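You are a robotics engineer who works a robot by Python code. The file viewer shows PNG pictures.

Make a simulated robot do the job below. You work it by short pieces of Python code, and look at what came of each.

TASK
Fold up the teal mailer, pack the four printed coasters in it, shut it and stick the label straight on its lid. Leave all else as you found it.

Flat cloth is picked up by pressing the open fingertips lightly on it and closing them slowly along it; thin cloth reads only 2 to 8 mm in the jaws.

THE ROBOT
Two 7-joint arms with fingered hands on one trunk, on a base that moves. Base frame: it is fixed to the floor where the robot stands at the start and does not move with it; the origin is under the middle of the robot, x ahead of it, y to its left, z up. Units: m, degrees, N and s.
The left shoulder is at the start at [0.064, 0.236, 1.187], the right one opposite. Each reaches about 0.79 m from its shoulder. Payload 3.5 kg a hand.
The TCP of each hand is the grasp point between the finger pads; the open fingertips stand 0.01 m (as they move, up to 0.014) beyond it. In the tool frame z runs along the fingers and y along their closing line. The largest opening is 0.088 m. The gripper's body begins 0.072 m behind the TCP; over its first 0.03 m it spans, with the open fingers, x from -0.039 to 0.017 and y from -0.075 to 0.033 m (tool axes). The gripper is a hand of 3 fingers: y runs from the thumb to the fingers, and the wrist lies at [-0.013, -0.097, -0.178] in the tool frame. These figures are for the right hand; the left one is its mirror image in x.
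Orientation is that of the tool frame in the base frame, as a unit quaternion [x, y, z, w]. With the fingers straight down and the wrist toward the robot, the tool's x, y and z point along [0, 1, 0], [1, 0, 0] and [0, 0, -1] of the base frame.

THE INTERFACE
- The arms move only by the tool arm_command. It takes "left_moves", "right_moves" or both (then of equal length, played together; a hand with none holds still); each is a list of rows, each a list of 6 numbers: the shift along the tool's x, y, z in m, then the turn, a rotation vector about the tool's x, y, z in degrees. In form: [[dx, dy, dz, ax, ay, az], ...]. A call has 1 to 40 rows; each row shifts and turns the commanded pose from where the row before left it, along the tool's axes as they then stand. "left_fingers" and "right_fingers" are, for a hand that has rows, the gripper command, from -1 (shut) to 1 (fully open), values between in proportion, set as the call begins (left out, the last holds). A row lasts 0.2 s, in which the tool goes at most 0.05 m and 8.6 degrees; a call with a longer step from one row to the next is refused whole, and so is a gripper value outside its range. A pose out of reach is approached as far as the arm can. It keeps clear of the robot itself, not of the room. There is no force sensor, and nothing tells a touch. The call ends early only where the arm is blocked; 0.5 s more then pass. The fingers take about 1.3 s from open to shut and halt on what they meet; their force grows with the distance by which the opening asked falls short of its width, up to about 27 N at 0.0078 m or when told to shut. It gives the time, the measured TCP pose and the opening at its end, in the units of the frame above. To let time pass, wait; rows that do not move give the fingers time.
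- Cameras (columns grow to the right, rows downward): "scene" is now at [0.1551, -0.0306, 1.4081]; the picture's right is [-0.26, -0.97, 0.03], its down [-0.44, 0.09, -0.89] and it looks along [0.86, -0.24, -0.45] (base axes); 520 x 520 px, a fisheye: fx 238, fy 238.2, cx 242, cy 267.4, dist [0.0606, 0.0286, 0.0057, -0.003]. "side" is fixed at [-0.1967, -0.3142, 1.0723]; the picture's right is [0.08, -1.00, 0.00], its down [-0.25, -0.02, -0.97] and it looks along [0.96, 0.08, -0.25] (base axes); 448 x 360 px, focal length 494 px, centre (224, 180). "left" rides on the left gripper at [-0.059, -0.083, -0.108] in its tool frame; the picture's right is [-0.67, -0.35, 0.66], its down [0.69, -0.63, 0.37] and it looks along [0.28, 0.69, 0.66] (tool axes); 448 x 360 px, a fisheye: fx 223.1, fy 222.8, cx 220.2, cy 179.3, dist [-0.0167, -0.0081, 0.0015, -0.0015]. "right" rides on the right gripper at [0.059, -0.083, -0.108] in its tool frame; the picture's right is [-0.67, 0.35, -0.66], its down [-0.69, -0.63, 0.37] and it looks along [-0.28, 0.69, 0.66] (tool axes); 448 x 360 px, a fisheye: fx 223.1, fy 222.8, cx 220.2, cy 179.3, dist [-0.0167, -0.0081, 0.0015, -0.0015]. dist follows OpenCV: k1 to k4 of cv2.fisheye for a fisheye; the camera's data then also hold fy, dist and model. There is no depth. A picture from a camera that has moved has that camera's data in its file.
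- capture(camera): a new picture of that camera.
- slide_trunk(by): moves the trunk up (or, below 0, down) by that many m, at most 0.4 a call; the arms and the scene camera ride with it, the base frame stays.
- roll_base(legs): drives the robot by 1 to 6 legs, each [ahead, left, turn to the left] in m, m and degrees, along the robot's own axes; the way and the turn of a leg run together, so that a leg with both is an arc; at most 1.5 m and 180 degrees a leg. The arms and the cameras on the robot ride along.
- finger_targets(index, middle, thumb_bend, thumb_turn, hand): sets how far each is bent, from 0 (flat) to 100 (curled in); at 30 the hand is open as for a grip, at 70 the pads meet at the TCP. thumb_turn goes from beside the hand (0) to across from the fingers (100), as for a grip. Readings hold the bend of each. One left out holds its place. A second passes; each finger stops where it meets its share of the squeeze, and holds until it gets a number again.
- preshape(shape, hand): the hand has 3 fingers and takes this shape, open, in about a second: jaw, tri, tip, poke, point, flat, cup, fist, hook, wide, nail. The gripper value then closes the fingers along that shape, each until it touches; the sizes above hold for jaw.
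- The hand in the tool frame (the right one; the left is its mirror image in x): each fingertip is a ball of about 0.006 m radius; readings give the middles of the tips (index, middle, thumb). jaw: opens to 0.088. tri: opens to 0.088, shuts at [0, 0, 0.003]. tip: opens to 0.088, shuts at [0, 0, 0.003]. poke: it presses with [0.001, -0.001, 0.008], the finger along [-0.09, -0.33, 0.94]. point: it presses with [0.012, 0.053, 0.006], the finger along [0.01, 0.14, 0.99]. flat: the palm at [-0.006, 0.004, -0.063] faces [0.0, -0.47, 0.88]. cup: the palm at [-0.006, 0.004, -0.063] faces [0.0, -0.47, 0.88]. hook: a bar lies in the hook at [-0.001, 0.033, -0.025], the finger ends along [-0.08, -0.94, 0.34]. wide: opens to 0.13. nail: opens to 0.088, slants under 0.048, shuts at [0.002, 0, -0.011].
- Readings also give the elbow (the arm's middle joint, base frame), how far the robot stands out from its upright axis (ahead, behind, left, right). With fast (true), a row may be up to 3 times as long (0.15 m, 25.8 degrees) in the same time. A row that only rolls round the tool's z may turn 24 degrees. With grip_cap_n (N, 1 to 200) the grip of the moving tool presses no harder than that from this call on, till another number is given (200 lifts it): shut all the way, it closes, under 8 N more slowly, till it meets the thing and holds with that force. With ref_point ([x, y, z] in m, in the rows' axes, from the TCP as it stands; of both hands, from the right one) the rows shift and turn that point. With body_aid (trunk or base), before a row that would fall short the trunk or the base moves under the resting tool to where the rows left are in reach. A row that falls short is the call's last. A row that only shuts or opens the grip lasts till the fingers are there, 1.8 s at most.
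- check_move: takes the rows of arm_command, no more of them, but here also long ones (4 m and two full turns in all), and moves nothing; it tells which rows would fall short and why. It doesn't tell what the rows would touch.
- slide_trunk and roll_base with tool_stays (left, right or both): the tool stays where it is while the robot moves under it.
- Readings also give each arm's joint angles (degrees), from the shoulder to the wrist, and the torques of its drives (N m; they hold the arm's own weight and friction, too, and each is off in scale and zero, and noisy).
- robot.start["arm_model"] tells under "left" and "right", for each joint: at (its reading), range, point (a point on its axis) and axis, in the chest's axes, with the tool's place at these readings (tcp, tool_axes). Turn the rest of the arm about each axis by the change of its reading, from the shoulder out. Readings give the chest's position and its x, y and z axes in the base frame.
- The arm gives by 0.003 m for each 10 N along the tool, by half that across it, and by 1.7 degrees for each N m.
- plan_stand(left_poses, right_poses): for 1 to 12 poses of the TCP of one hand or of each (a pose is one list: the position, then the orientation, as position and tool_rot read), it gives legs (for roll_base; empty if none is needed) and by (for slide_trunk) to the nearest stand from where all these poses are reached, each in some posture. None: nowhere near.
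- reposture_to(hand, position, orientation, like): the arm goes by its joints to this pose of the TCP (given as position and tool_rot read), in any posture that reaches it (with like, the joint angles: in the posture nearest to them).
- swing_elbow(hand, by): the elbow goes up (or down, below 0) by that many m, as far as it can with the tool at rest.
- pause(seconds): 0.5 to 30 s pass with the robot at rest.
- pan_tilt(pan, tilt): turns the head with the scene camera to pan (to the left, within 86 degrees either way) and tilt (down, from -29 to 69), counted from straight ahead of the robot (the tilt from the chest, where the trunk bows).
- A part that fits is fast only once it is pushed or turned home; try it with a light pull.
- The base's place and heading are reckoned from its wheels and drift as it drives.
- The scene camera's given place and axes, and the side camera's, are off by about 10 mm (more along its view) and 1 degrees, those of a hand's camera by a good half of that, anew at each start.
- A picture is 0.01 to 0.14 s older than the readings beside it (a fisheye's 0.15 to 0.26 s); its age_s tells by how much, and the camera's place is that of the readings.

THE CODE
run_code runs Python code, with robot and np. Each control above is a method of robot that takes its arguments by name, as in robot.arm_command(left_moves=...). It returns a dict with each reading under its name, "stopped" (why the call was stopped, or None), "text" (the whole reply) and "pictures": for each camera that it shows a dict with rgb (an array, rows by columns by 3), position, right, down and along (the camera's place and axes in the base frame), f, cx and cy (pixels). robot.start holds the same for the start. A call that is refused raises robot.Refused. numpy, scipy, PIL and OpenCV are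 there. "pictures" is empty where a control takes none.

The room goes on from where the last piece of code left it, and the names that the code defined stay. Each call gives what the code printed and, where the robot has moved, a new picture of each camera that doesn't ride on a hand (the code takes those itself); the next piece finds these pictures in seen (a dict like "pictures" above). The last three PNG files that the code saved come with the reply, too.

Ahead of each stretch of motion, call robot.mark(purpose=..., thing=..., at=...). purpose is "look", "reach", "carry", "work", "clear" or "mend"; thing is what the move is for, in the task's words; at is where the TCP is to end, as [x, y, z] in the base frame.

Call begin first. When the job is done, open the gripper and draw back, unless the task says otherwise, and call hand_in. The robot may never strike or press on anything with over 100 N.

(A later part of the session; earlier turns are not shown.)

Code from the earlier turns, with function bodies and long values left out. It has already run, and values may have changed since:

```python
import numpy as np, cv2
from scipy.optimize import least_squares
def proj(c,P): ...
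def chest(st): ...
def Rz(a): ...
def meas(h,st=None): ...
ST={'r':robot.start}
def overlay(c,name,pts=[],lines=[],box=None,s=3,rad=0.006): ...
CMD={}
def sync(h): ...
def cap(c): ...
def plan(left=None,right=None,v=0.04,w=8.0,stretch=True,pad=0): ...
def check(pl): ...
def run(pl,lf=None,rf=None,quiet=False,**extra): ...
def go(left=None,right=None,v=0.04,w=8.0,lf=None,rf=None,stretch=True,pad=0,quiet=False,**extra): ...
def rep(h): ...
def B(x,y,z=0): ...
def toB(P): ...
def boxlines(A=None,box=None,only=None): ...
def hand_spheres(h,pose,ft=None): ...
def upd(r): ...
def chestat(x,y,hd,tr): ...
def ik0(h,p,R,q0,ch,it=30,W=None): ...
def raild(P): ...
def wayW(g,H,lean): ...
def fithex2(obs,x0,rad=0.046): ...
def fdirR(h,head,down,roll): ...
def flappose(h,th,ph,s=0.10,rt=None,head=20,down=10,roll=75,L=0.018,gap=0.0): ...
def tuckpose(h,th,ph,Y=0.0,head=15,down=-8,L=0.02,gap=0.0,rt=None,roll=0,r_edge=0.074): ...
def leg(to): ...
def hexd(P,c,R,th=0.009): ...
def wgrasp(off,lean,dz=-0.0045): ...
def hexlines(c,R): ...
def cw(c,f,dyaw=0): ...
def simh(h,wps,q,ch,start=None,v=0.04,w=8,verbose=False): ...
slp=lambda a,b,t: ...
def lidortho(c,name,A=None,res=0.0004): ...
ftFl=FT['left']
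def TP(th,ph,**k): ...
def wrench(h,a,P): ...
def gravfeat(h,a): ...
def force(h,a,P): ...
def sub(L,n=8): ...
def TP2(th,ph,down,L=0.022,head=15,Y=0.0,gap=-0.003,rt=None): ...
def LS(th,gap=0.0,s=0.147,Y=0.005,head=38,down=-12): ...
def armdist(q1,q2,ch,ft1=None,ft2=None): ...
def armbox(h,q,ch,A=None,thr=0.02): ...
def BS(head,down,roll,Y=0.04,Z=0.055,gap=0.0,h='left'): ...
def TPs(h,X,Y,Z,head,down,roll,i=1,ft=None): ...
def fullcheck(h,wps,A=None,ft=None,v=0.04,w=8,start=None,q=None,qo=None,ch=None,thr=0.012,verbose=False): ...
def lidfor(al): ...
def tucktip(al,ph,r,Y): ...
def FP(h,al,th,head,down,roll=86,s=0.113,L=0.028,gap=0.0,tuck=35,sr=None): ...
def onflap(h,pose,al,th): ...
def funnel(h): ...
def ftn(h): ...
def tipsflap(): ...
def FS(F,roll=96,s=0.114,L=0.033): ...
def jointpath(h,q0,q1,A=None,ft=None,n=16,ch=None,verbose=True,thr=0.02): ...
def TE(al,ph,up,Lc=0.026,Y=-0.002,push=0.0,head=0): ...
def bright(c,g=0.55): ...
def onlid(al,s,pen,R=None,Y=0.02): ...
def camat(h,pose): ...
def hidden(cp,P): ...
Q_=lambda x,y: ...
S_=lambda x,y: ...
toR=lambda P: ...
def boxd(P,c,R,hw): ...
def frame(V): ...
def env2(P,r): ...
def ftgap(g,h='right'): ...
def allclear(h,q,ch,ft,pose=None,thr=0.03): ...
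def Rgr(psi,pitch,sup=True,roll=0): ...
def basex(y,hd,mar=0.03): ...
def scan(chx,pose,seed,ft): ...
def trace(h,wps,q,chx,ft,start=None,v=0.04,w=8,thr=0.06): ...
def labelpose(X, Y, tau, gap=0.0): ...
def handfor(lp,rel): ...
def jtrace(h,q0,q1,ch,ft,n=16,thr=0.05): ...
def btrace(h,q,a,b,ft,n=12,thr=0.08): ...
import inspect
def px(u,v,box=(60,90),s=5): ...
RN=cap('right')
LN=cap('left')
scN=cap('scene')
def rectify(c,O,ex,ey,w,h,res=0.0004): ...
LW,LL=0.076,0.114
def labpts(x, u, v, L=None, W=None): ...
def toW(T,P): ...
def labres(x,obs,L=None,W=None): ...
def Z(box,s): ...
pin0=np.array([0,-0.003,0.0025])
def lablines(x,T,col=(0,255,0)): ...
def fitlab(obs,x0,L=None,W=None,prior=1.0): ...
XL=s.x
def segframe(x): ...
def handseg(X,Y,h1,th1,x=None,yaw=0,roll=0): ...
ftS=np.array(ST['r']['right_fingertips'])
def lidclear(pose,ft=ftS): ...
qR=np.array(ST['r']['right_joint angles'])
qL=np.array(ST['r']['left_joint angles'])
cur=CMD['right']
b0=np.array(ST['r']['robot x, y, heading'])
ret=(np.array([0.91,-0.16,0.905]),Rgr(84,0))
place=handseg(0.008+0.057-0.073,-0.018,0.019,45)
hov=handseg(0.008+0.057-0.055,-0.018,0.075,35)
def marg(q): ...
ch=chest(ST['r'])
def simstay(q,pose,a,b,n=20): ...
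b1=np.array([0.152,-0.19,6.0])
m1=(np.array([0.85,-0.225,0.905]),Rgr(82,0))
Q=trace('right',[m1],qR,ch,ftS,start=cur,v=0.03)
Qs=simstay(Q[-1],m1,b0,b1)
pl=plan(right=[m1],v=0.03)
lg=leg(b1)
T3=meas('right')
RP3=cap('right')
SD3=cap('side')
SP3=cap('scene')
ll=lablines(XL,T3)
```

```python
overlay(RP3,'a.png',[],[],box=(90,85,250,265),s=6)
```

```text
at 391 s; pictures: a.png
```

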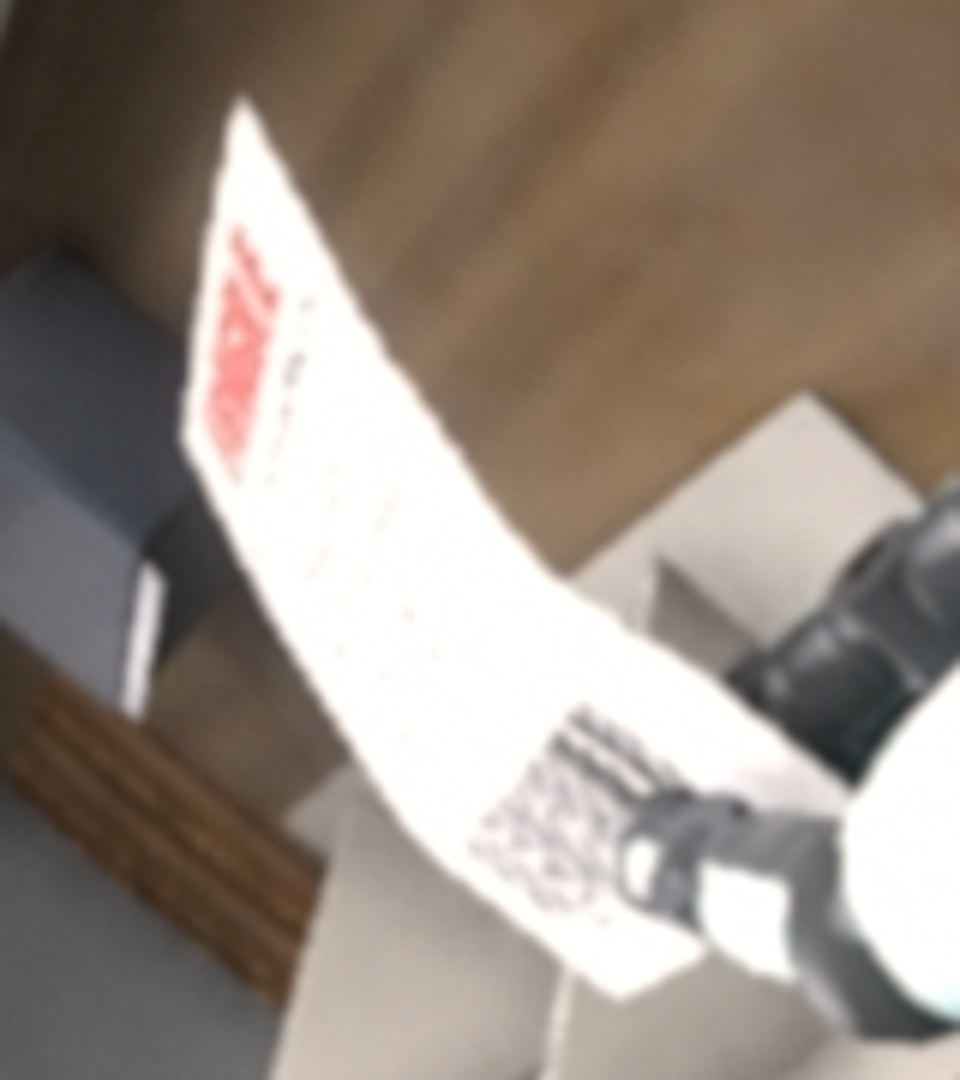

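```python
z_=Z((90,85),6)
obs3=[(RP3,T3,(1,0),z_((241,90))[0]),(RP3,T3,(1,1),z_((181,437))[0]),(RP3,T3,(0,1),z_((620,1000))[0]),
 (RP3,T3,'L',z_((215,510),(275,630),(335,735),(400,828),(470,892),(550,950))),
 (RP3,T3,'R',z_((300,190),(360,310),(440,425),(510,532),(600,605),(700,675),(790,742),(850,782))),
 (RP3,T3,'N',z_((700,955),(660,978))),(RP3,T3,'F',z_((205,260)))]
XL2=XL.copy(); s=fitlab(obs3,XL); XL=s.x
print(XL2[:3].round(4),XL2[3:].round(1)); print(XL[:3].round(4),XL[3:].round(1),s.cost,labres(XL,obs3).round(1))
for nm,uv in dict(FR=(0,0),FL=(0,1),BR=(1,0),BL=(1,1)).items(): print(nm,labpts(XL2,*uv)[0].round(4),labpts(XL,*uv)[0].round(4))
print(ST['r']['right_fingertips'])
ll=lablines(XL,T3); overlay(SP3,'c.png',[],ll,box=(400,250,470,320),s=10); overlay(RP3,'a.png',[],ll,box=(90,85,250,265),s=5)
```

```text
[-0.0075 -0.0019 -0.022 ] [-2.9 -1.7  0.8 19.5  4.5]
[-0.0049 -0.0051 -0.025 ] [-2.8  3.3  5.3 20.9  5.6] 6.719120088986678 [-0.3 -1.1  0.6  2.3  1.3 -0.   0.5  0.8 -0.   0.4 -0.1 -0.4  0.6 -0.5 -0.7 -1.7  0.5  0.7  0.2  0.5 -1.5 -0.4  0.7]
FR [-0.0075 -0.0019 -0.022 ] [-0.0049 -0.0051 -0.025 ]
FL [-0.0237  0.002   0.0521] [-0.0271 -0.0016  0.0476]
BR [0.0996 0.023  0.0001] [0.0965 0.0317 0.0042]
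BL [0.0834 0.0269 0.0742] [0.0743 0.0352 0.0768]
[[0.0029, 0.0015, 0.003], [-0.0085, 0.0011, 0.0004], [0.0007, -0.0061, 0.0022]]
at 391 s; pictures: c.png, a.png
```

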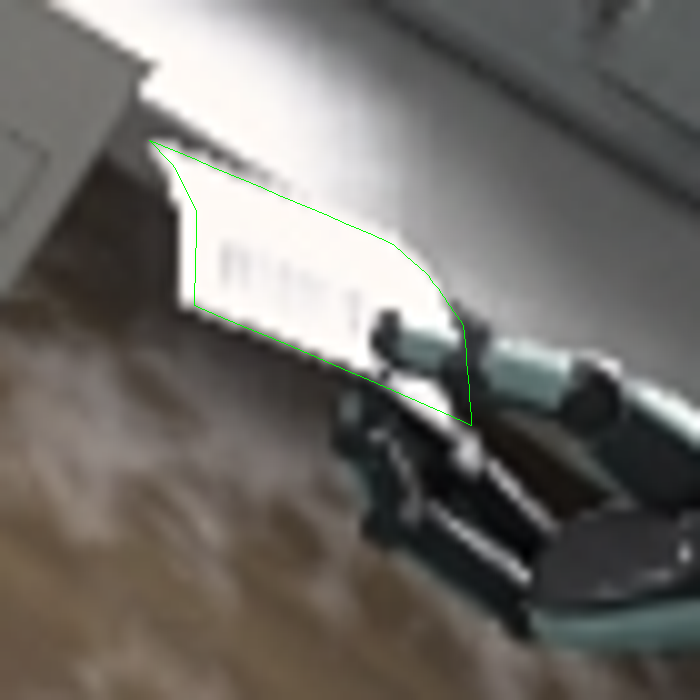

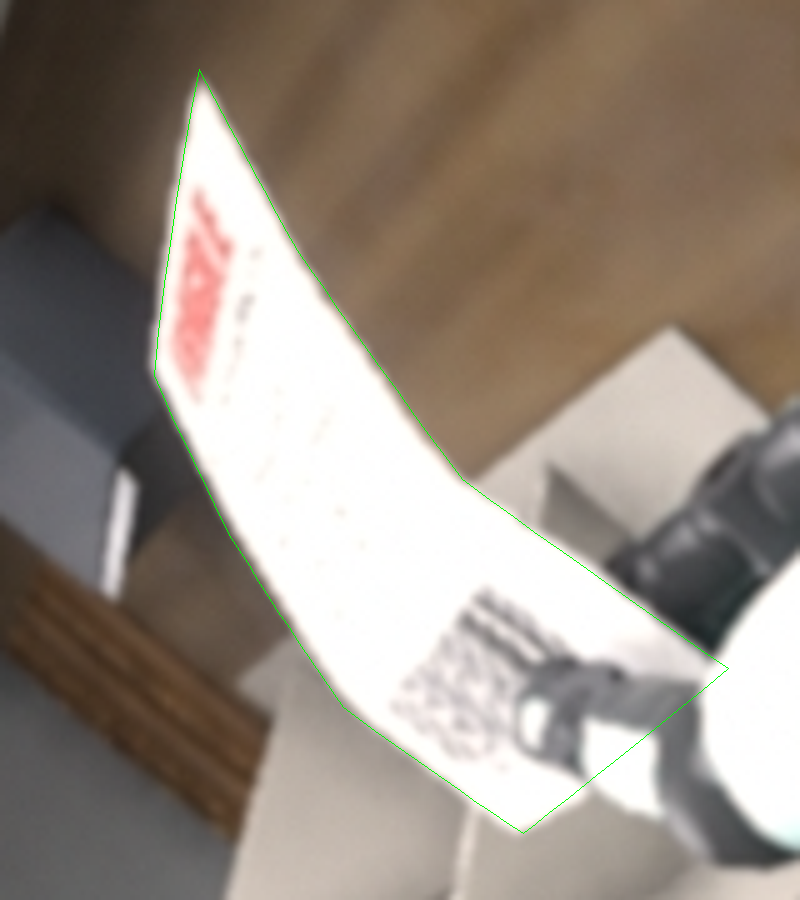

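```python
robot.mark(purpose='carry',thing='label (turn the base toward the mailer, label held still)',at=[float(x) for x in m1[0]])
r=robot.roll_base(legs=[leg(b1)],tool_stays='right'); upd(r); print(r['stopped'],r['robot x, y, heading']); sync() if len(inspect.signature(sync).parameters)==0 else None
rep('right'); rep('left')
T4=meas('right'); RP4=cap('right'); SD4=cap('side'); SP4=cap('scene'); LP4=cap('left')
ll=lablines(XL,T4)
overlay(RP4,'a.png',[],ll,box=(90,85,250,265),s=6); overlay(LP4,'b.png',[],ll+boxlines(None),s=2.5); overlay(SP4,'c.png',[],ll+boxlines(None),box=(170,170,420,400),s=4)
```

```text
None [0.155, -0.1908, 6.8]
right t=396.7 p [ 0.8501 -0.2198  0.9048] err mm [ 0.1  5.2 -0.2] rot [ 0.1 -0.2  0.2] gap 0.0 bend [71.0, 71.0, 68.0, 100.0] q [73, 46, -48, 60, -84, 71, -83]
left t=396.7 p [ 0.6631 -0.1741  0.9832] err mm [  87.7 -306.4    0.6] rot [ -0.1   0.1 -35.9] gap 0.0 bend [0.0, 0.0, 32.0, 0.0] q [64, 49, -52, 122, 46, -44, 158]
at 397 s; pictures: scene, side, a.png, b.png, c.png
```

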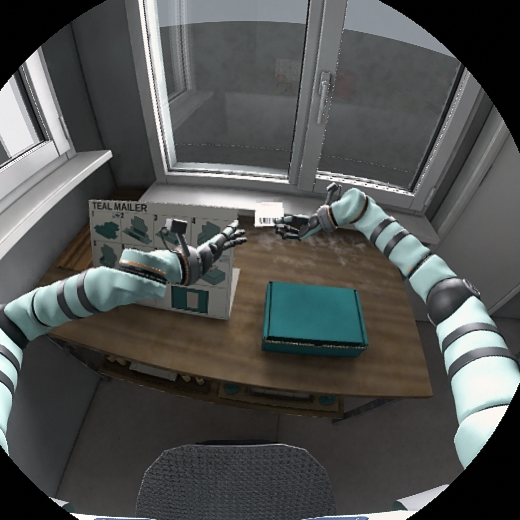

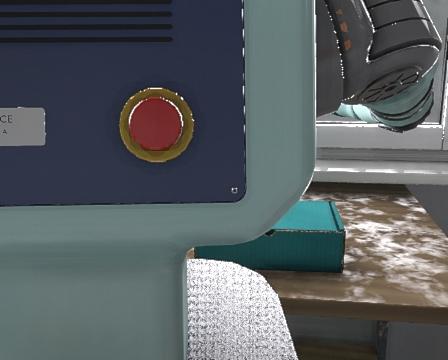

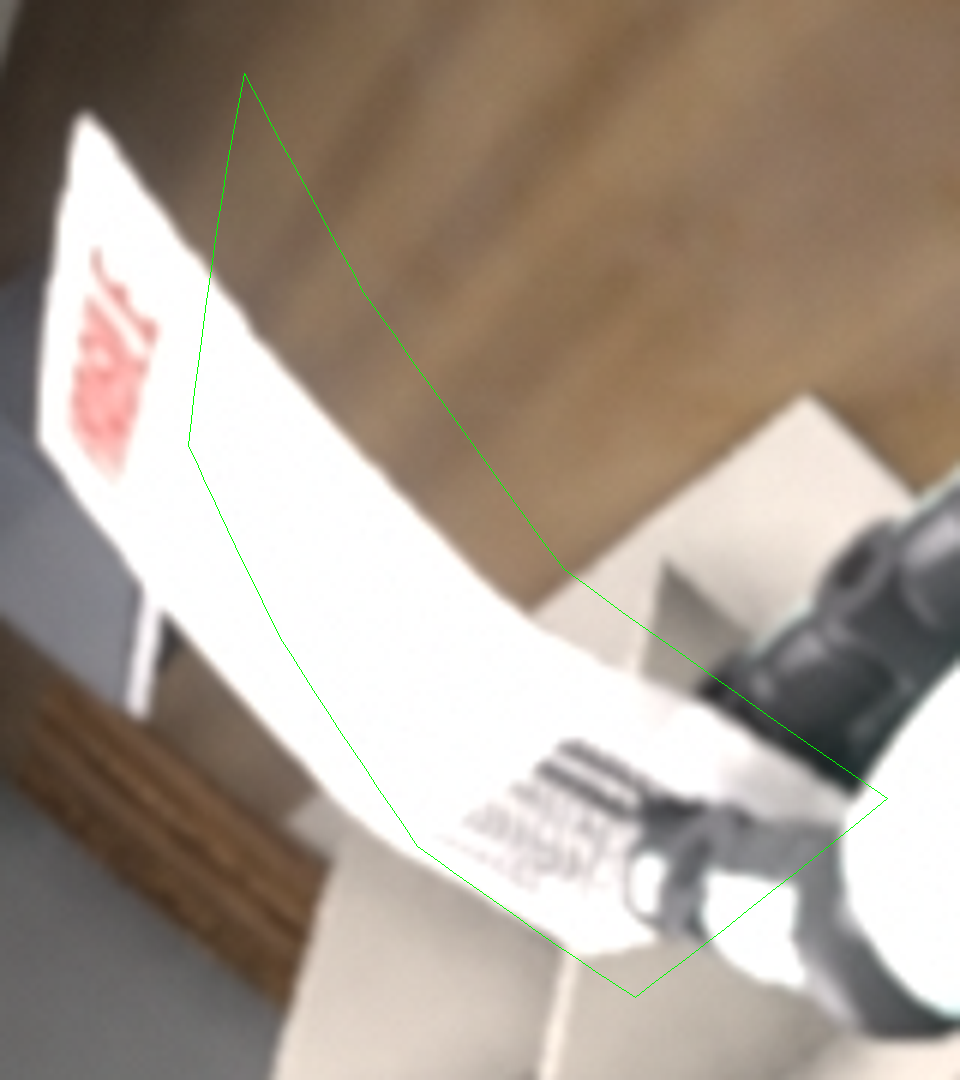

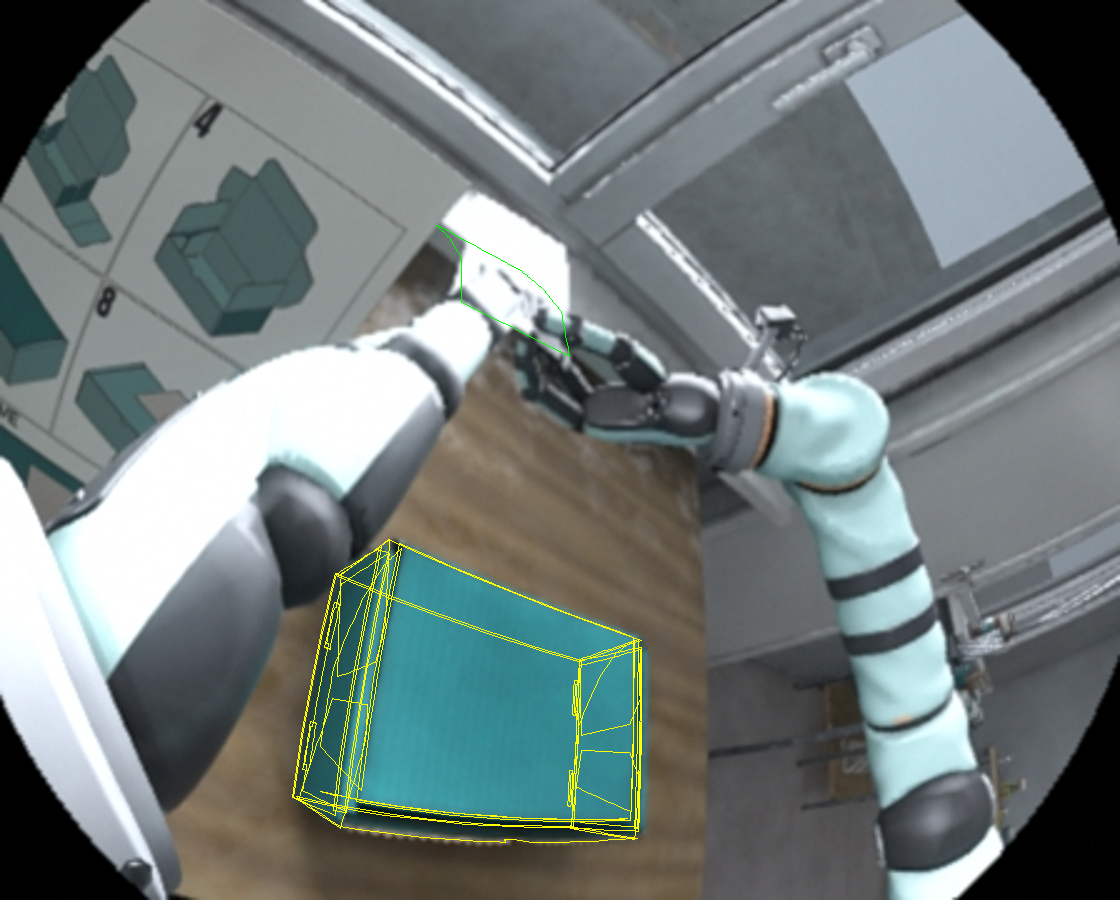

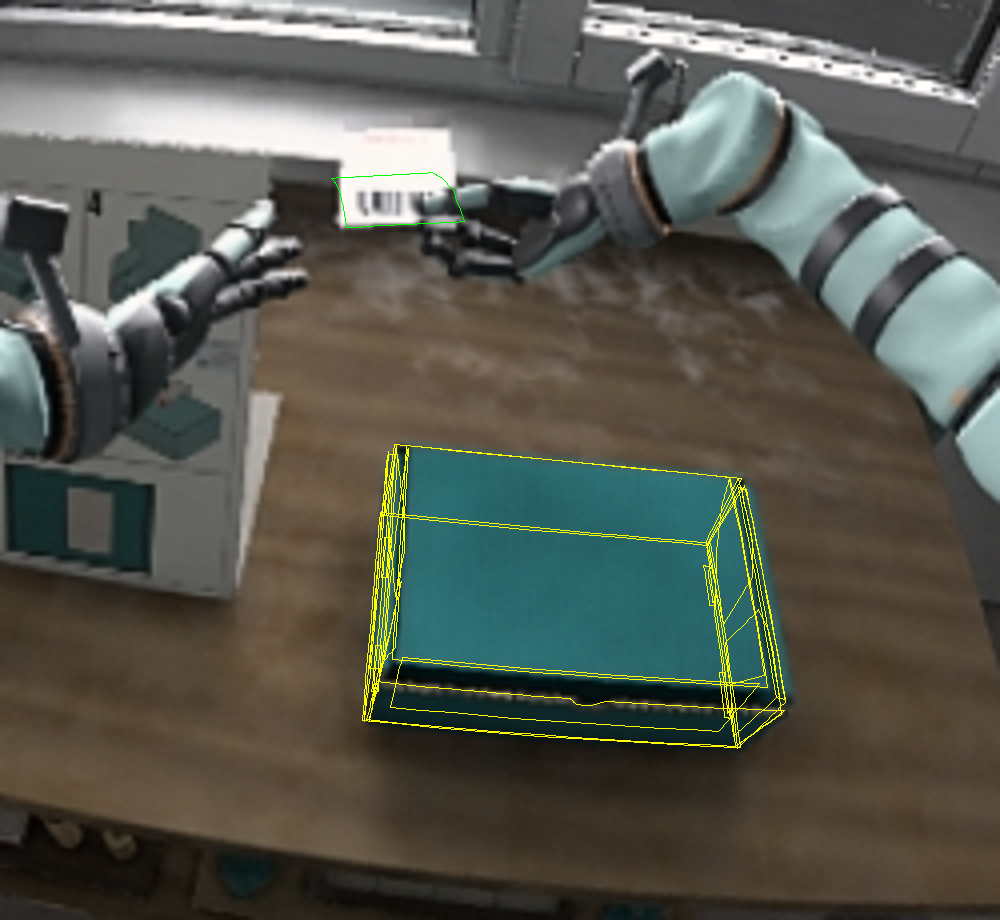

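```python
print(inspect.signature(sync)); print(ST['r']['right_fingertips'])
RP4b=cap('right'); print(np.abs(RP4b['rgb'].astype(int)-RP4['rgb']).mean())
overlay(RP4b,'a.png',[],[],box=(90,85,250,265),s=6); overlay(LP4,'b.png',[],[],box=(160,60,260,170),s=9); overlay(SP4,'c.png',[],[],box=(245,190,305,245),s=16)
```

```text
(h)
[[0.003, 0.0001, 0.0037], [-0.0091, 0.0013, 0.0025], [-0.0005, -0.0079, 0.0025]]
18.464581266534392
at 397 s; pictures: a.png, b.png, c.png
```

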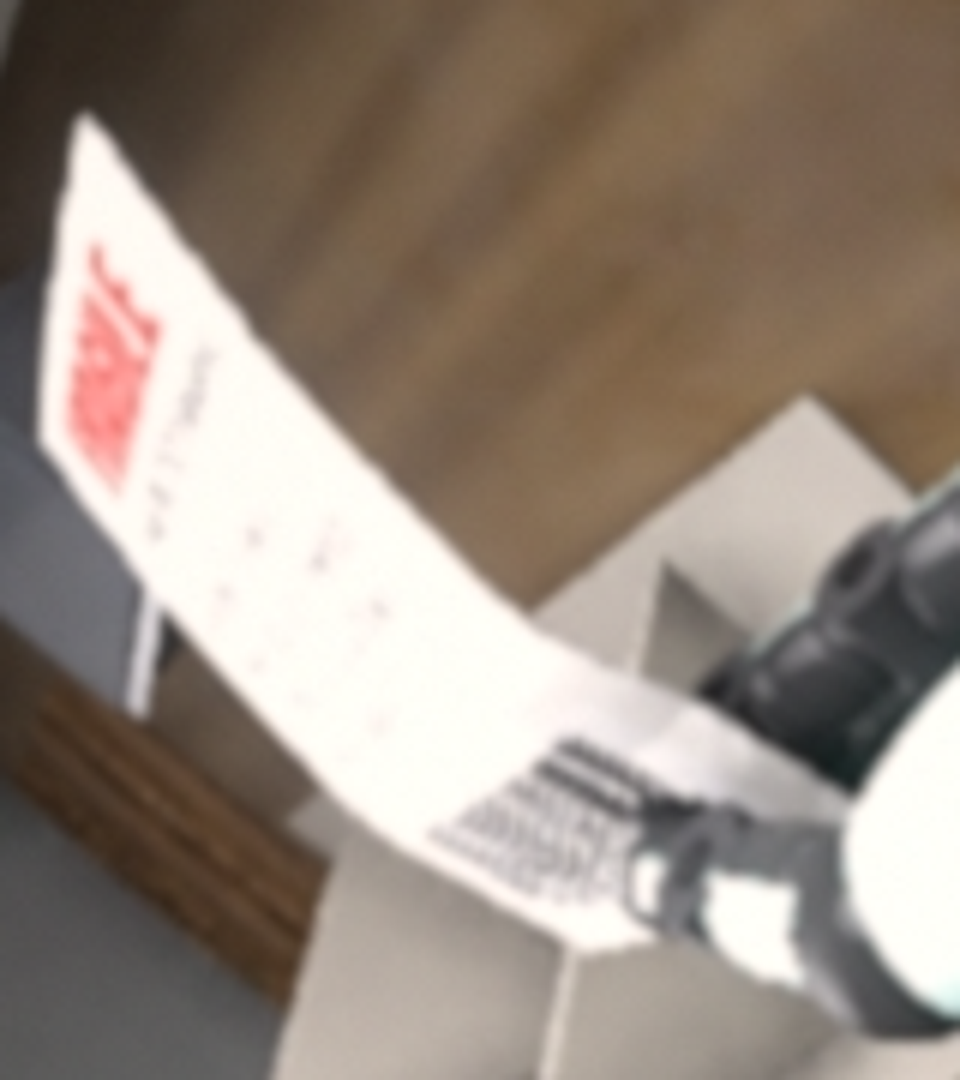

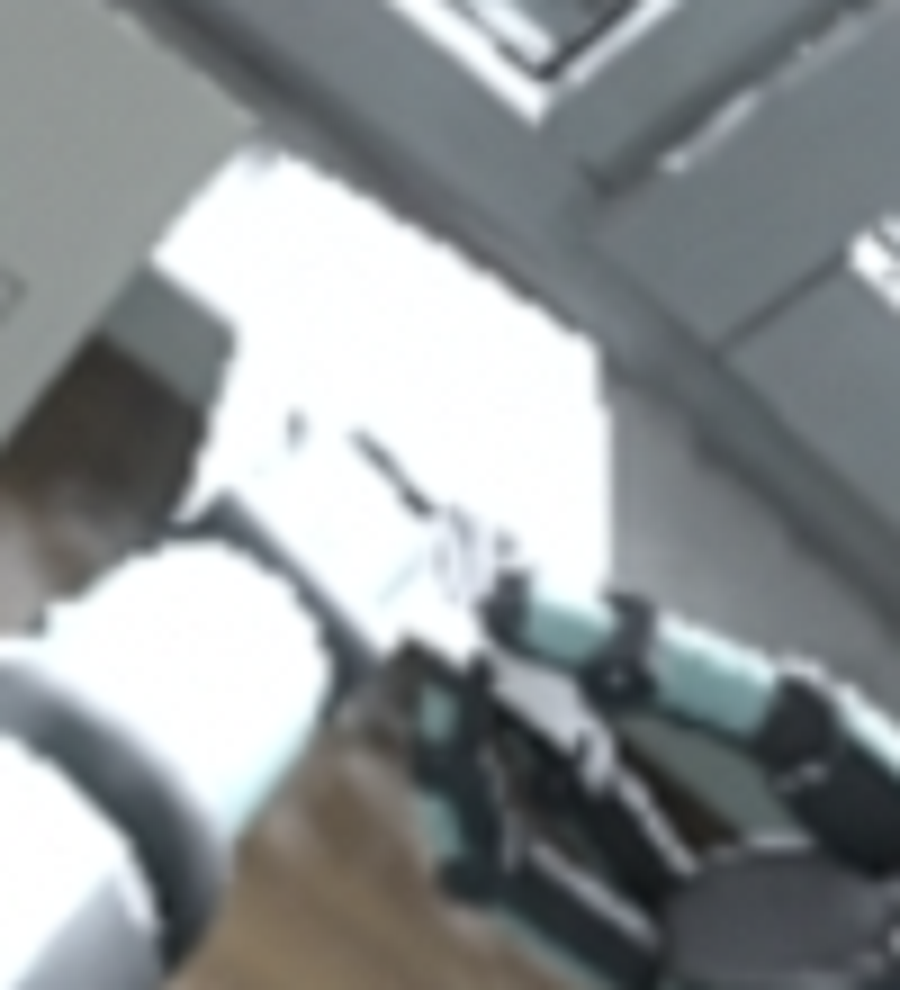

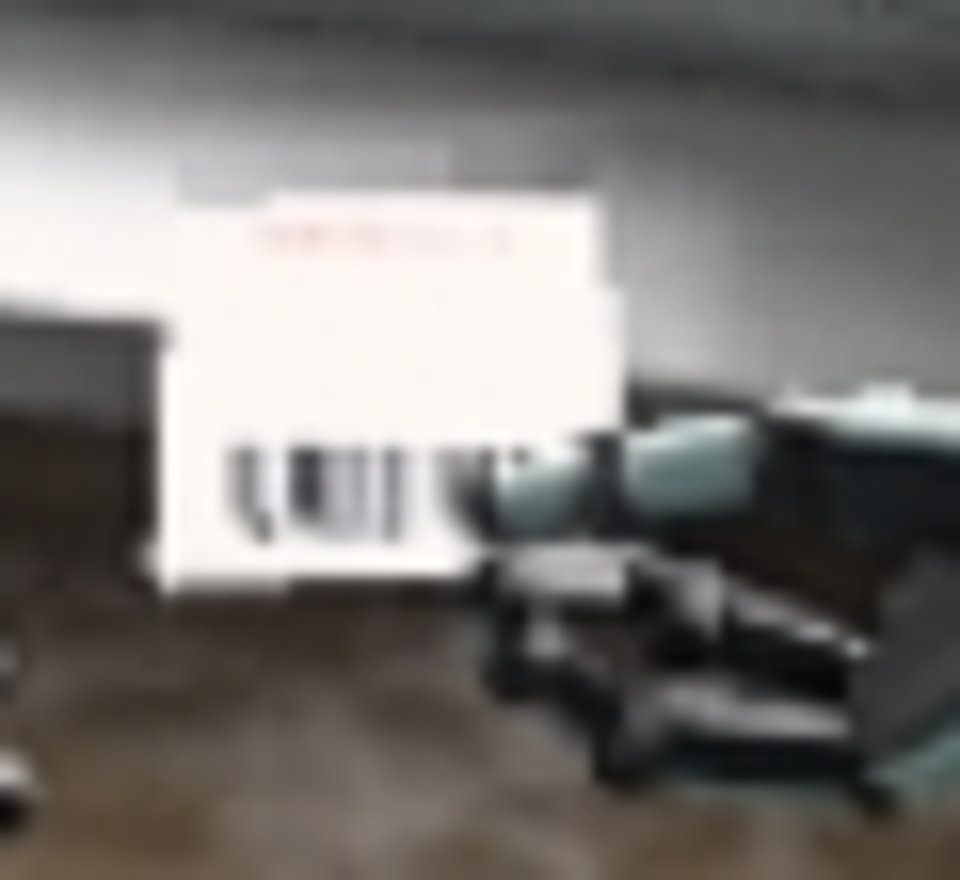

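```python
sync('left'); sync('right')
z_=Z((90,85),6); zs=Z((245,190),16); zl=Z((160,60),9)
obs4=[(RP4b,T4,(1,0),z_((83,105))[0]),(RP4b,T4,(1,1),z_((38,440))[0]),(RP4b,T4,(0,1),z_((585,955))[0]),
 (RP4b,T4,'L',z_((90,510),(200,650),(270,725),(335,797),(420,858),(500,905),(550,936))),
 (RP4b,T4,'R',z_((150,192),(240,315),(340,430),(440,535),(500,592),(600,660),(700,702),(790,755),(845,795))),
 (RP4b,T4,'N',z_((650,940),(620,947))),(RP4b,T4,'F',z_((55,260)))]
XL3=XL.copy(); s=fitlab(obs4,XL); XL=s.x
print(XL3[:3].round(4),XL3[3:].round(1)); print(XL[:3].round(4),XL[3:].round(1),s.cost,labres(XL,obs4).round(1))
for nm,uv in dict(FR=(0,0),FL=(0,1),BR=(1,0),BL=(1,1)).items(): print(nm,labpts(XL,*uv)[0].round(4))
ll=lablines(XL,T4); overlay(SP4,'c.png',[],ll,box=(245,190,305,245),s=12); overlay(RP4b,'a.png',[],ll,box=(90,85,250,265),s=5); overlay(LP4,'b.png',[],ll,box=(160,60,260,170),s=7)
```

```text
[-0.0049 -0.0051 -0.025 ] [-2.8  3.3  5.3 20.9  5.6]
[-0.0062 -0.004  -0.0205] [-5.4 -7.   0.1 16.8  5.1] 10.929769055215253 [-1.  -1.2  1.8  2.2  1.8 -0.2  0.2  0.8  0.8  0.3  0.5 -0.1 -0.8  0.4 -0.2 -0.8 -1.1 -0.6 -0.2  2.1  1.8  0.4 -2.1 -0.8  0.7]
FR [-0.0062 -0.004  -0.0205]
FL [-0.0211  0.0032  0.0537]
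BR [0.1037 0.0076 0.0006]
BL [0.0888 0.0147 0.0748]
at 397 s; pictures: c.png, a.png, b.png
```

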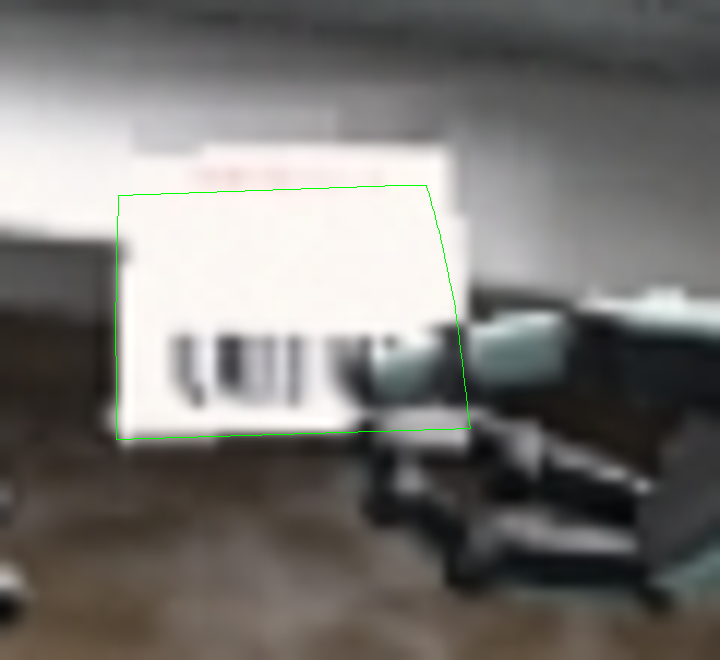

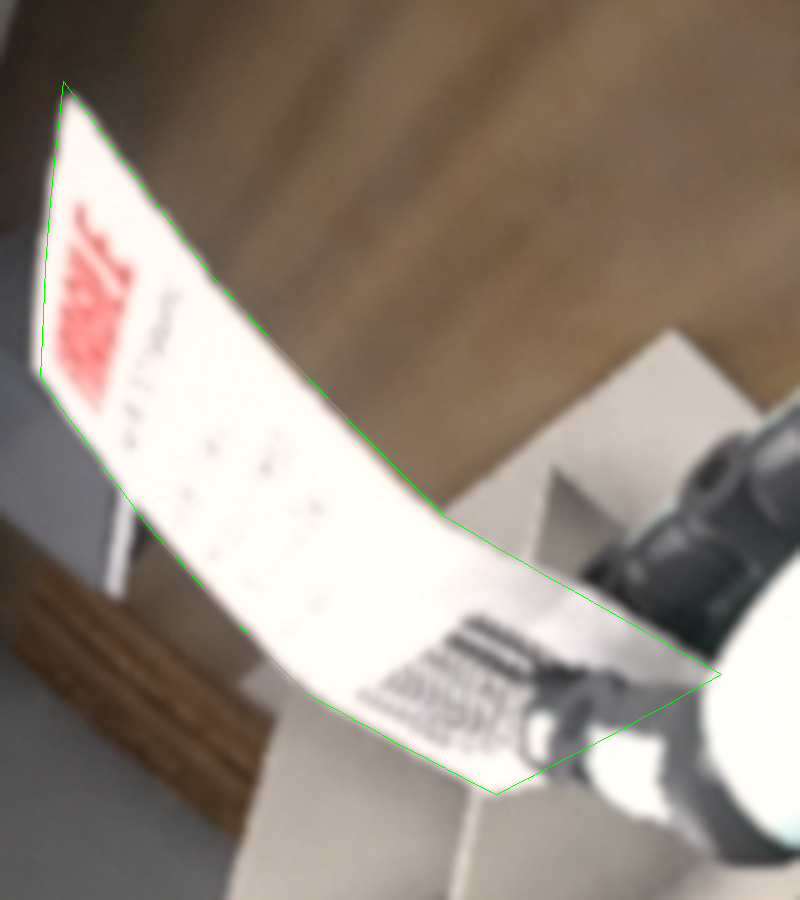

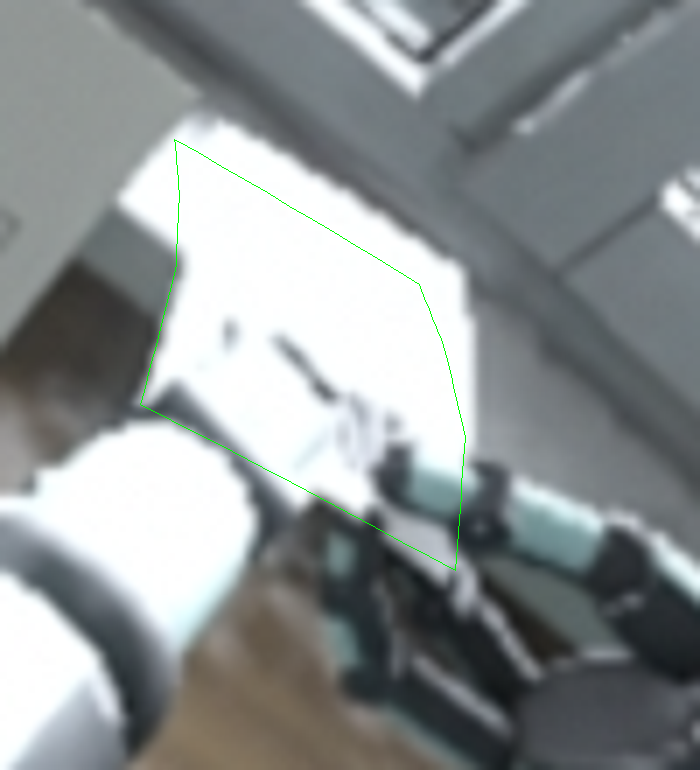

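```python
oS=[(SP4,T4,(0,1),zs((160,590))[0]),(SP4,T4,(0,0),zs((628,593))[0]),(SP4,T4,(1,0),zs((605,192))[0]),(SP4,T4,(1,1),zs((175,200))[0]),(SP4,T4,'R',zs((622,330))),(SP4,T4,'L',zs((165,400)))]
oL=[(LP4,T4,(1,0),zl((597,345))[0]),(LP4,T4,(1,1),zl((275,148))[0]),(LP4,T4,(0,1),zl((175,520))[0]),(LP4,T4,(0,0),zl((570,750))[0]),(LP4,T4,'L',zl((237,340),(210,430))),(LP4,T4,'R',zl((610,420),(610,560))),(LP4,T4,'N',zl((420,645),(465,665)))]
def shifted(o,d): return [(c,T,k,uv+d) for c,T,k,uv in o]
def fitmulti(groups,x0,free=True,sig=(0.7,2,2)):
    n=len(groups)
    def f(y):
        x=y[:8]; L,W=(y[8],y[9]) if free else (LL,LW); r=[]
        for i,g in enumerate(groups): r+=[labres(x,shifted(g,y[10+2*i:12+2*i]),L,W),y[10+2*i:12+2*i]/sig[i]*0.7]
        # the pinch lies in the gripped third's plane
        p,Rl=segframe(x); r+=[[(pin0-x[:3])@Rl[:,2]/0.002],(x[6:]-[18,5])/15.,[(y[8]-LL)/0.01,(y[9]-LW)/0.01]]
        return np.concatenate(r)
    s=least_squares(f,np.r_[x0,LL,LW,np.zeros(2*n)],x_scale=np.r_[[.001]*3,[1]*5,.001,.001,[1]*(2*n)],loss='soft_l1'); y=s.x
    print(y[:3].round(4),y[3:8].round(1),'LW',y[8:10].round(4),'shifts',y[10:].round(1),'cost',round(s.cost,1))
    for i,g in enumerate(groups): print('  ',labres(y[:8],shifted(g,y[10+2*i:12+2*i]),*((y[8],y[9]) if free else (LL,LW))).round(1))
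    return y
y=fitmulti([obs4,oS,oL],XL,sig=(1.5,2,2))
```

```text
[-0.0128  0.001  -0.0155] [-5.  -9.8 -2.3 16.4  7.3] LW [0.1206 0.0761] shifts [-1.6 -0.1 -2.5  2.1 -5.5  1.5] cost 20.9
   [-0.3 -0.6 -0.3  0.6  4.4 -0.5  1.   1.6  1.  -0.1 -0.1 -1.1 -2.1  0.3 -0.1 -0.5 -1.4 -1.3  0.6  2.5  1.9  0.3 -0.7  0.2  0.2]
   [-0.3 -0.7  0.  -0.7 -0.3  1.2  0.9  0.7  0.5 -0.1]
   [-1.7  0.3 -0.3  0.1  0.3 -1.   1.7 -0.7 -0.4  0.3  0.7 -0.9  0.2  0.8]
at 397 s; pictures: none, as the robot has not moved
```

```python
LL,LW=0.12,0.076; XL=y[:8].copy()
ch=chest(ST['r']); qR=np.array(ST['r']['right_joint angles']); qL=np.array(ST['r']['left_joint angles'])
YT=-0.020; XF=0.008+0.06
hov=handseg(XF-0.064,YT,0.075,20); place=handseg(XF-0.0765,YT,0.02,45)
print(toB(hov[0]),lidclear(hov),toB(place[0]),lidclear(place))
Q=trace('right',[hov],qR,ch,ftS,start=CMD['right']); qh=Q[-1]; Q=trace('right',[place],qh,ch,ftS,start=hov); qp=Q[-1]
def camat(h,pose,ref,Tref):
    c=dict(ref); Rr=pose[1]@Tref[1].T
    c['position']=pose[0]+Rr@(np.array(ref['position'])-Tref[0])
    for k in('right','down','along'): c[k]=Rr@np.array(ref[k])
    return c
TL4=meas('left')
for head,down,roll in [(50,45,80),(45,55,80),(40,60,80),(55,55,80),(45,55,65),(30,59,80),(60,50,90)]:
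    P=TPs('left',0.048,YT,0.081,head,down,roll); H=TPs('left',0.05,YT+0.075,0.135,head,down,roll)
    m,j,QL=simh('left',[H,P],qL,ch,CMD['left']); c=camat('left',H,LP4,TL4)
    cs=[B(X,Y,0.0745) for X,Y in ((-0.071,0.114),(-0.071,-0.114),(0.086,-0.114),(0.086,0.114))]
    print((head,down,roll),m,j,len(QL),QL[-1].round().astype(int),armdist(QL[-1],qp,ch,ftFl,ftS),allclear('left',QL[-1],ch,ftFl,thr=0.04),'cam',toB(c['position']).round(2),'lid',proj(c,np.array(cs)).round().astype(int).tolist(),'lab',proj(c,toW(hov,labpts(XL,np.array([0,0,1,1]),np.array([1,0,0,1])))).round().astype(int).tolist())
```

```text
[-0.0195 -0.0448  0.1575] {'palm': 56, 'f': 49, 'cam': 120, 'th': 82, 'ring': 113, 'wrist': 138} [-0.0264 -0.0448  0.1117] {'palm': 15, 'f': 11, 'cam': 50, 'th': 34, 'ring': 68, 'wrist': 92}
right rows 7 mg 41 jump 9 err 0 [ 33  81 -33 103 -61  74 -72] elbow [ 0.39 -0.69  1.03] {'mailer:f': (49, 6)}
right rows 4 mg 44 jump 4 err 0 [ 40  73 -43  90 -63  92 -67] elbow [ 0.42 -0.67  1.  ] {'mailer:f': (11, 3)}
(50, 45, 80) 23 15 9 [ 90  18 -79  75 112 -44  88] (50, np.str_('th'), np.str_('th')) {'mailer:f': 0} cam [-0.01  0.11  0.31] lid [[158, 297], [306, 213], [260, 118], [103, 162]] lab [[261, 220], [317, 187], [244, 130], [190, 145]]
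(45, 55, 80) 21 14 9 [ 94  13 -78  69 114 -56 101] (50, np.str_('th'), np.str_('th')) {'mailer:f': 0} cam [0.01 0.08 0.32] lid [[150, 283], [310, 218], [276, 114], [109, 150]] lab [[250, 233], [318, 203], [256, 127], [197, 140]]
(40, 60, 80) 20 13 9 [ 96  10 -77  65 114 -61 110] (51, np.str_('th'), np.str_('th')) {'mailer:f': 0} cam [0.02 0.07 0.33] lid [[142, 274], [308, 227], [287, 117], [114, 142]] lab [[240, 242], [314, 217], [263, 131], [200, 139]]
(55, 55, 80) 23 16 10 [ 94  12 -77  62 126 -63  85] (51, np.str_('th'), np.str_('th')) {'mailer:f': 0} cam [0.01 0.09 0.32] lid [[170, 284], [313, 193], [264, 97], [107, 160]] lab [[262, 218], [321, 178], [248, 114], [192, 135]]
(45, 55, 65) 22 13 10 [ 97  11 -80  65 119 -62  89] (40, np.str_('th'), np.str_('th')) {'mailer:f': 0} cam [-0.01  0.08  0.32] lid [[183, 288], [331, 187], [270, 92], [115, 168]] lab [[267, 212], [331, 166], [252, 109], [196, 136]]
(30, 59, 80) 17 12 8 [ 95  10 -76  71 100 -58 128] (49, np.str_('th'), np.str_('th')) {'mailer:f': 0} cam [0.01 0.07 0.33] lid [[123, 269], [298, 251], [293, 138], [118, 133]] lab [[224, 253], [304, 241], [267, 148], [203, 146]]
(60, 50, 90) 24 19 9 [ 90  14 -74  65 127 -57  81] (58, np.str_('th'), np.str_('th')) {'mailer:f': 0} cam [0.02 0.11 0.32] lid [[158, 286], [297, 203], [256, 107], [99, 156]] lab [[258, 222], [310, 187], [242, 122], [188, 138]]
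at 397 s; pictures: none, as the robot has not moved
```

```python
OR=(45,55,72)
HL=TPs('left',0.05,YT+0.08,0.125,*OR)
QL=trace('left',[HL],qL,ch,ftFl,start=CMD['left'])
pl=plan(left=[HL],right=[hov],v=0.03,w=7); print(len(pl['left']),check(pl)['text'])
q1,q2=qL.copy(),qR.copy()
for a,b in zip(pl['left'],pl['right']):
    q1,_=ik0('left',a[0],a[1],q1,ch); q2,_=ik0('right',b[0],b[1],q2,ch)
    lp=toW(b,labpts(XL,np.array([0,0,.5,.5,1,1]),np.array([1,0,0,1,0,1]))); P,r_,K=hand_spheres('left',a,ftFl)
    print(armdist(q1,q2,ch,ftFl,ftS)[0],round((np.linalg.norm(P[:,None]-lp[None],axis=2)-r_[:,None]).min()*1e3),toB(lp[-1]).round(3),allclear('left',q1,ch,ftFl,thr=0.05))
```

```text
left rows 7 mg 22 jump 14 err 0 [ 97  28 -77  82 121 -62  96] elbow [0.52 0.11 1.08] {'card:f': (44, 0), 'mailer:f': (44, 6)}
every row is in reach
left fingertips at the last pose, as now bent (base frame): [[0.716, -0.28, 0.866], [0.712, -0.27, 0.848], [0.708, -0.283, 0.911]]
right fingertips at the last pose, as now bent (base frame): [[0.643, -0.373, 0.878], [0.631, -0.371, 0.883], [0.642, -0.374, 0.887]]
9 every row is in reach
left fingertips at the last pose, as now bent (base frame): [[0.716, -0.28, 0.866], [0.712, -0.27, 0.848], [0.708, -0.283, 0.911]]
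right fingertips at the last pose, as now bent (base frame): [[0.643, -0.373, 0.878], [0.631, -0.371, 0.883], [0.642, -0.374, 0.887]]
104 78 [0.264 0.163 0.16 ] {'card:f': 42}
90 56 [0.24  0.144 0.152] {'card:f': 49}
80 37 [0.216 0.126 0.144] {}
74 22 [0.192 0.108 0.136] {}
71 21 [0.167 0.09  0.128] {}
73 31 [0.142 0.072 0.121] {}
78 27 [0.117 0.054 0.113] {}
89 26 [0.091 0.036 0.106] {}
100 38 [0.065 0.018 0.098] {'mailer:f': 44}
at 397 s; pictures: scene, side
```

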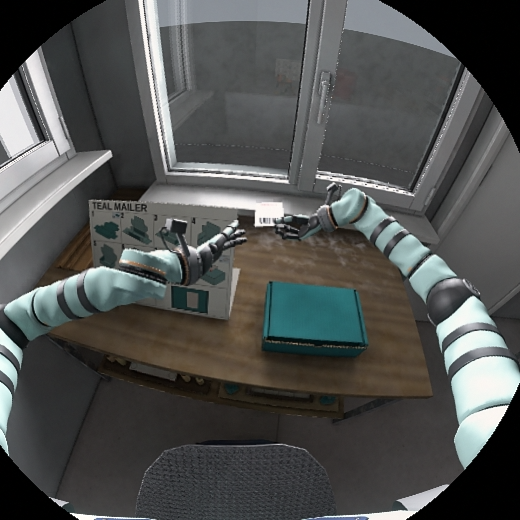

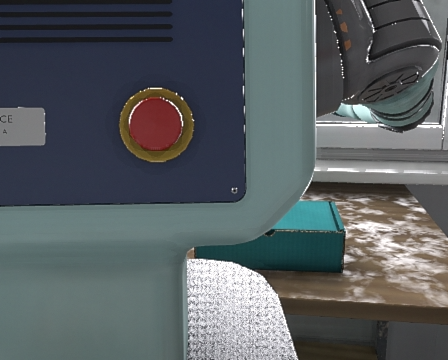

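```python
hov=handseg(XF-0.064,YT,0.085,20)
w1=slp(CMD['right'],hov,0.4) if len(inspect.signature(slp).parameters)==3 else None
w1=(w1[0]+np.array([0.01,-0.04,0.008]),w1[1])
pl=plan(left=[HL],right=[w1,hov],v=0.03,w=7)
q1,q2=qL.copy(),qR.copy(); mn=[]
for a,b in zip(pl['left'],pl['right']):
    lp=toW(b,labpts(XL,np.array([0,0,.5,.5,1,1]),np.array([1,0,0,1,0,1]))); P,r_,K=hand_spheres('left',a,ftFl)
    mn.append(round((np.linalg.norm(P[:,None]-lp[None],axis=2)-r_[:,None]).min()*1e3))
print(mn)
assert min(mn)>35
robot.mark(purpose='carry',thing='label (over the lid, left hand alongside to press it)',at=[float(x) for x in hov[0]])
run(pl)
def shots(tag):
    global TN,RN,LN,scN
    TN=meas('right'); cap('right'); RN=cap('right'); scN=cap('scene'); cap('left'); LN=cap('left')
    globals()['S_'+tag]=dict(T=TN,R=RN,L=LN,S=scN,TL=meas('left'))
shots('h')
ll=lablines(XL,TN)
overlay(RN,'a.png',[],ll+boxlines(None),s=2.5); overlay(LN,'b.png',[],ll+boxlines(None),s=2.5); overlay(scN,'c.png',[],ll+boxlines(None),box=(240,230,400,370),s=6)
```

```text
Traceback (most recent call last):
  File "code330", line 3, in <module>
    w1=slp(CMD['right'],hov,0.4) if len(inspect.signature(slp).parameters)==3 else None
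       ~~~^^^^^^^^^^^^^^^^^^^^^^
  File "code216", line 1, in <lambda>
    slp=lambda a,b,t: Slerp([0,1],Rot.from_matrix([a,b]))(t).as_matrix()
                                  ~~~~~~~~~~~~~~~^^^^^^^
ValueError: setting an array element with a sequence. The requested array has an inhomogeneous shape after 3 dimensions. The detected shape was (2, 2, 3) + inhomogeneous part.
at 397 s; pictures: none, as the robot has not moved
```

```python
c0=CMD['right']
w1=(c0[0]*0.6+hov[0]*0.4+np.array([0.01,-0.04,0.008]),slp(c0[1],hov[1],0.4))
pl=plan(left=[HL],right=[w1,hov],v=0.03,w=7)
mn=[]
for a,b in zip(pl['left'],pl['right']):
    lp=toW(b,labpts(XL,np.array([0,0,.5,.5,1,1]),np.array([1,0,0,1,0,1]))); P,r_,K=hand_spheres('left',a,ftFl)
    mn.append(round((np.linalg.norm(P[:,None]-lp[None],axis=2)-r_[:,None]).min()*1e3))
print(mn)
assert min(mn)>33
robot.mark(purpose='carry',thing='label (over the lid, left hand alongside to press it)',at=[float(x) for x in hov[0]])
run(pl)
def shots(tag):
    global TN,RN,LN,scN
    TN=meas('right'); cap('right'); RN=cap('right'); scN=cap('scene'); cap('left'); LN=cap('left')
    globals()['S_'+tag]=dict(T=TN,R=RN,L=LN,S=scN,TL=meas('left'))
shots('h')
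ll=lablines(XL,TN)
overlay(RN,'a.png',[],ll+boxlines(None),s=2.5); overlay(LN,'b.png',[],ll+boxlines(None),s=2.5); overlay(scN,'c.png',[],ll+boxlines(None),box=(240,230,400,370),s=6)
```

```text
[85, 72, 62, 58, 49, 38, 39, 34, 29, 38]
Traceback (most recent call last):
  File "code331", line 10, in <module>
    assert min(mn)>33
           ^^^^^^^^^^
AssertionError
at 397 s; pictures: none, as the robot has not moved
```

```python
HL=TPs('left',0.05,YT+0.088,0.132,*OR)
pl=plan(left=[HL],right=[w1,hov],v=0.03,w=7)
robot.mark(purpose='carry',thing='label (over the lid, left hand alongside to press it)',at=[float(x) for x in hov[0]])
run(pl)
def shots(tag):
    global TN,RN,LN,scN
    TN=meas('right'); cap('right'); RN=cap('right'); scN=cap('scene'); cap('left'); LN=cap('left')
    globals()['S_'+tag]=dict(T=TN,R=RN,L=LN,S=scN,TL=meas('left'))
shots('h')
ll=lablines(XL,TN)
overlay(RN,'a.png',[],ll+boxlines(None),s=2.5); overlay(LN,'b.png',[],ll+boxlines(None),s=2.5); overlay(scN,'c.png',[],ll+boxlines(None),box=(240,230,400,370),s=6)
```

```text
left t=399.9 p [ 0.6377 -0.2675  0.909 ] err mm [-0.4 -0.2  1.9] rot [-0.1 -0.   0.2] gap 0.0 bend [0.0, 0.0, 32.0, 0.0] q [94, 30, -73, 84, 120, -66, 98]
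right t=399.9 p [ 0.6397 -0.3756  0.8895] err mm [ 0.4 -1.3 -0.2] rot [-0.  -0.   0.2] gap 0.0 bend [71.0, 72.0, 69.0, 100.0] q [34, 83, -33, 104, -60, 74, -71]
at 400 s; pictures: scene, side, a.png, b.png, c.png
```

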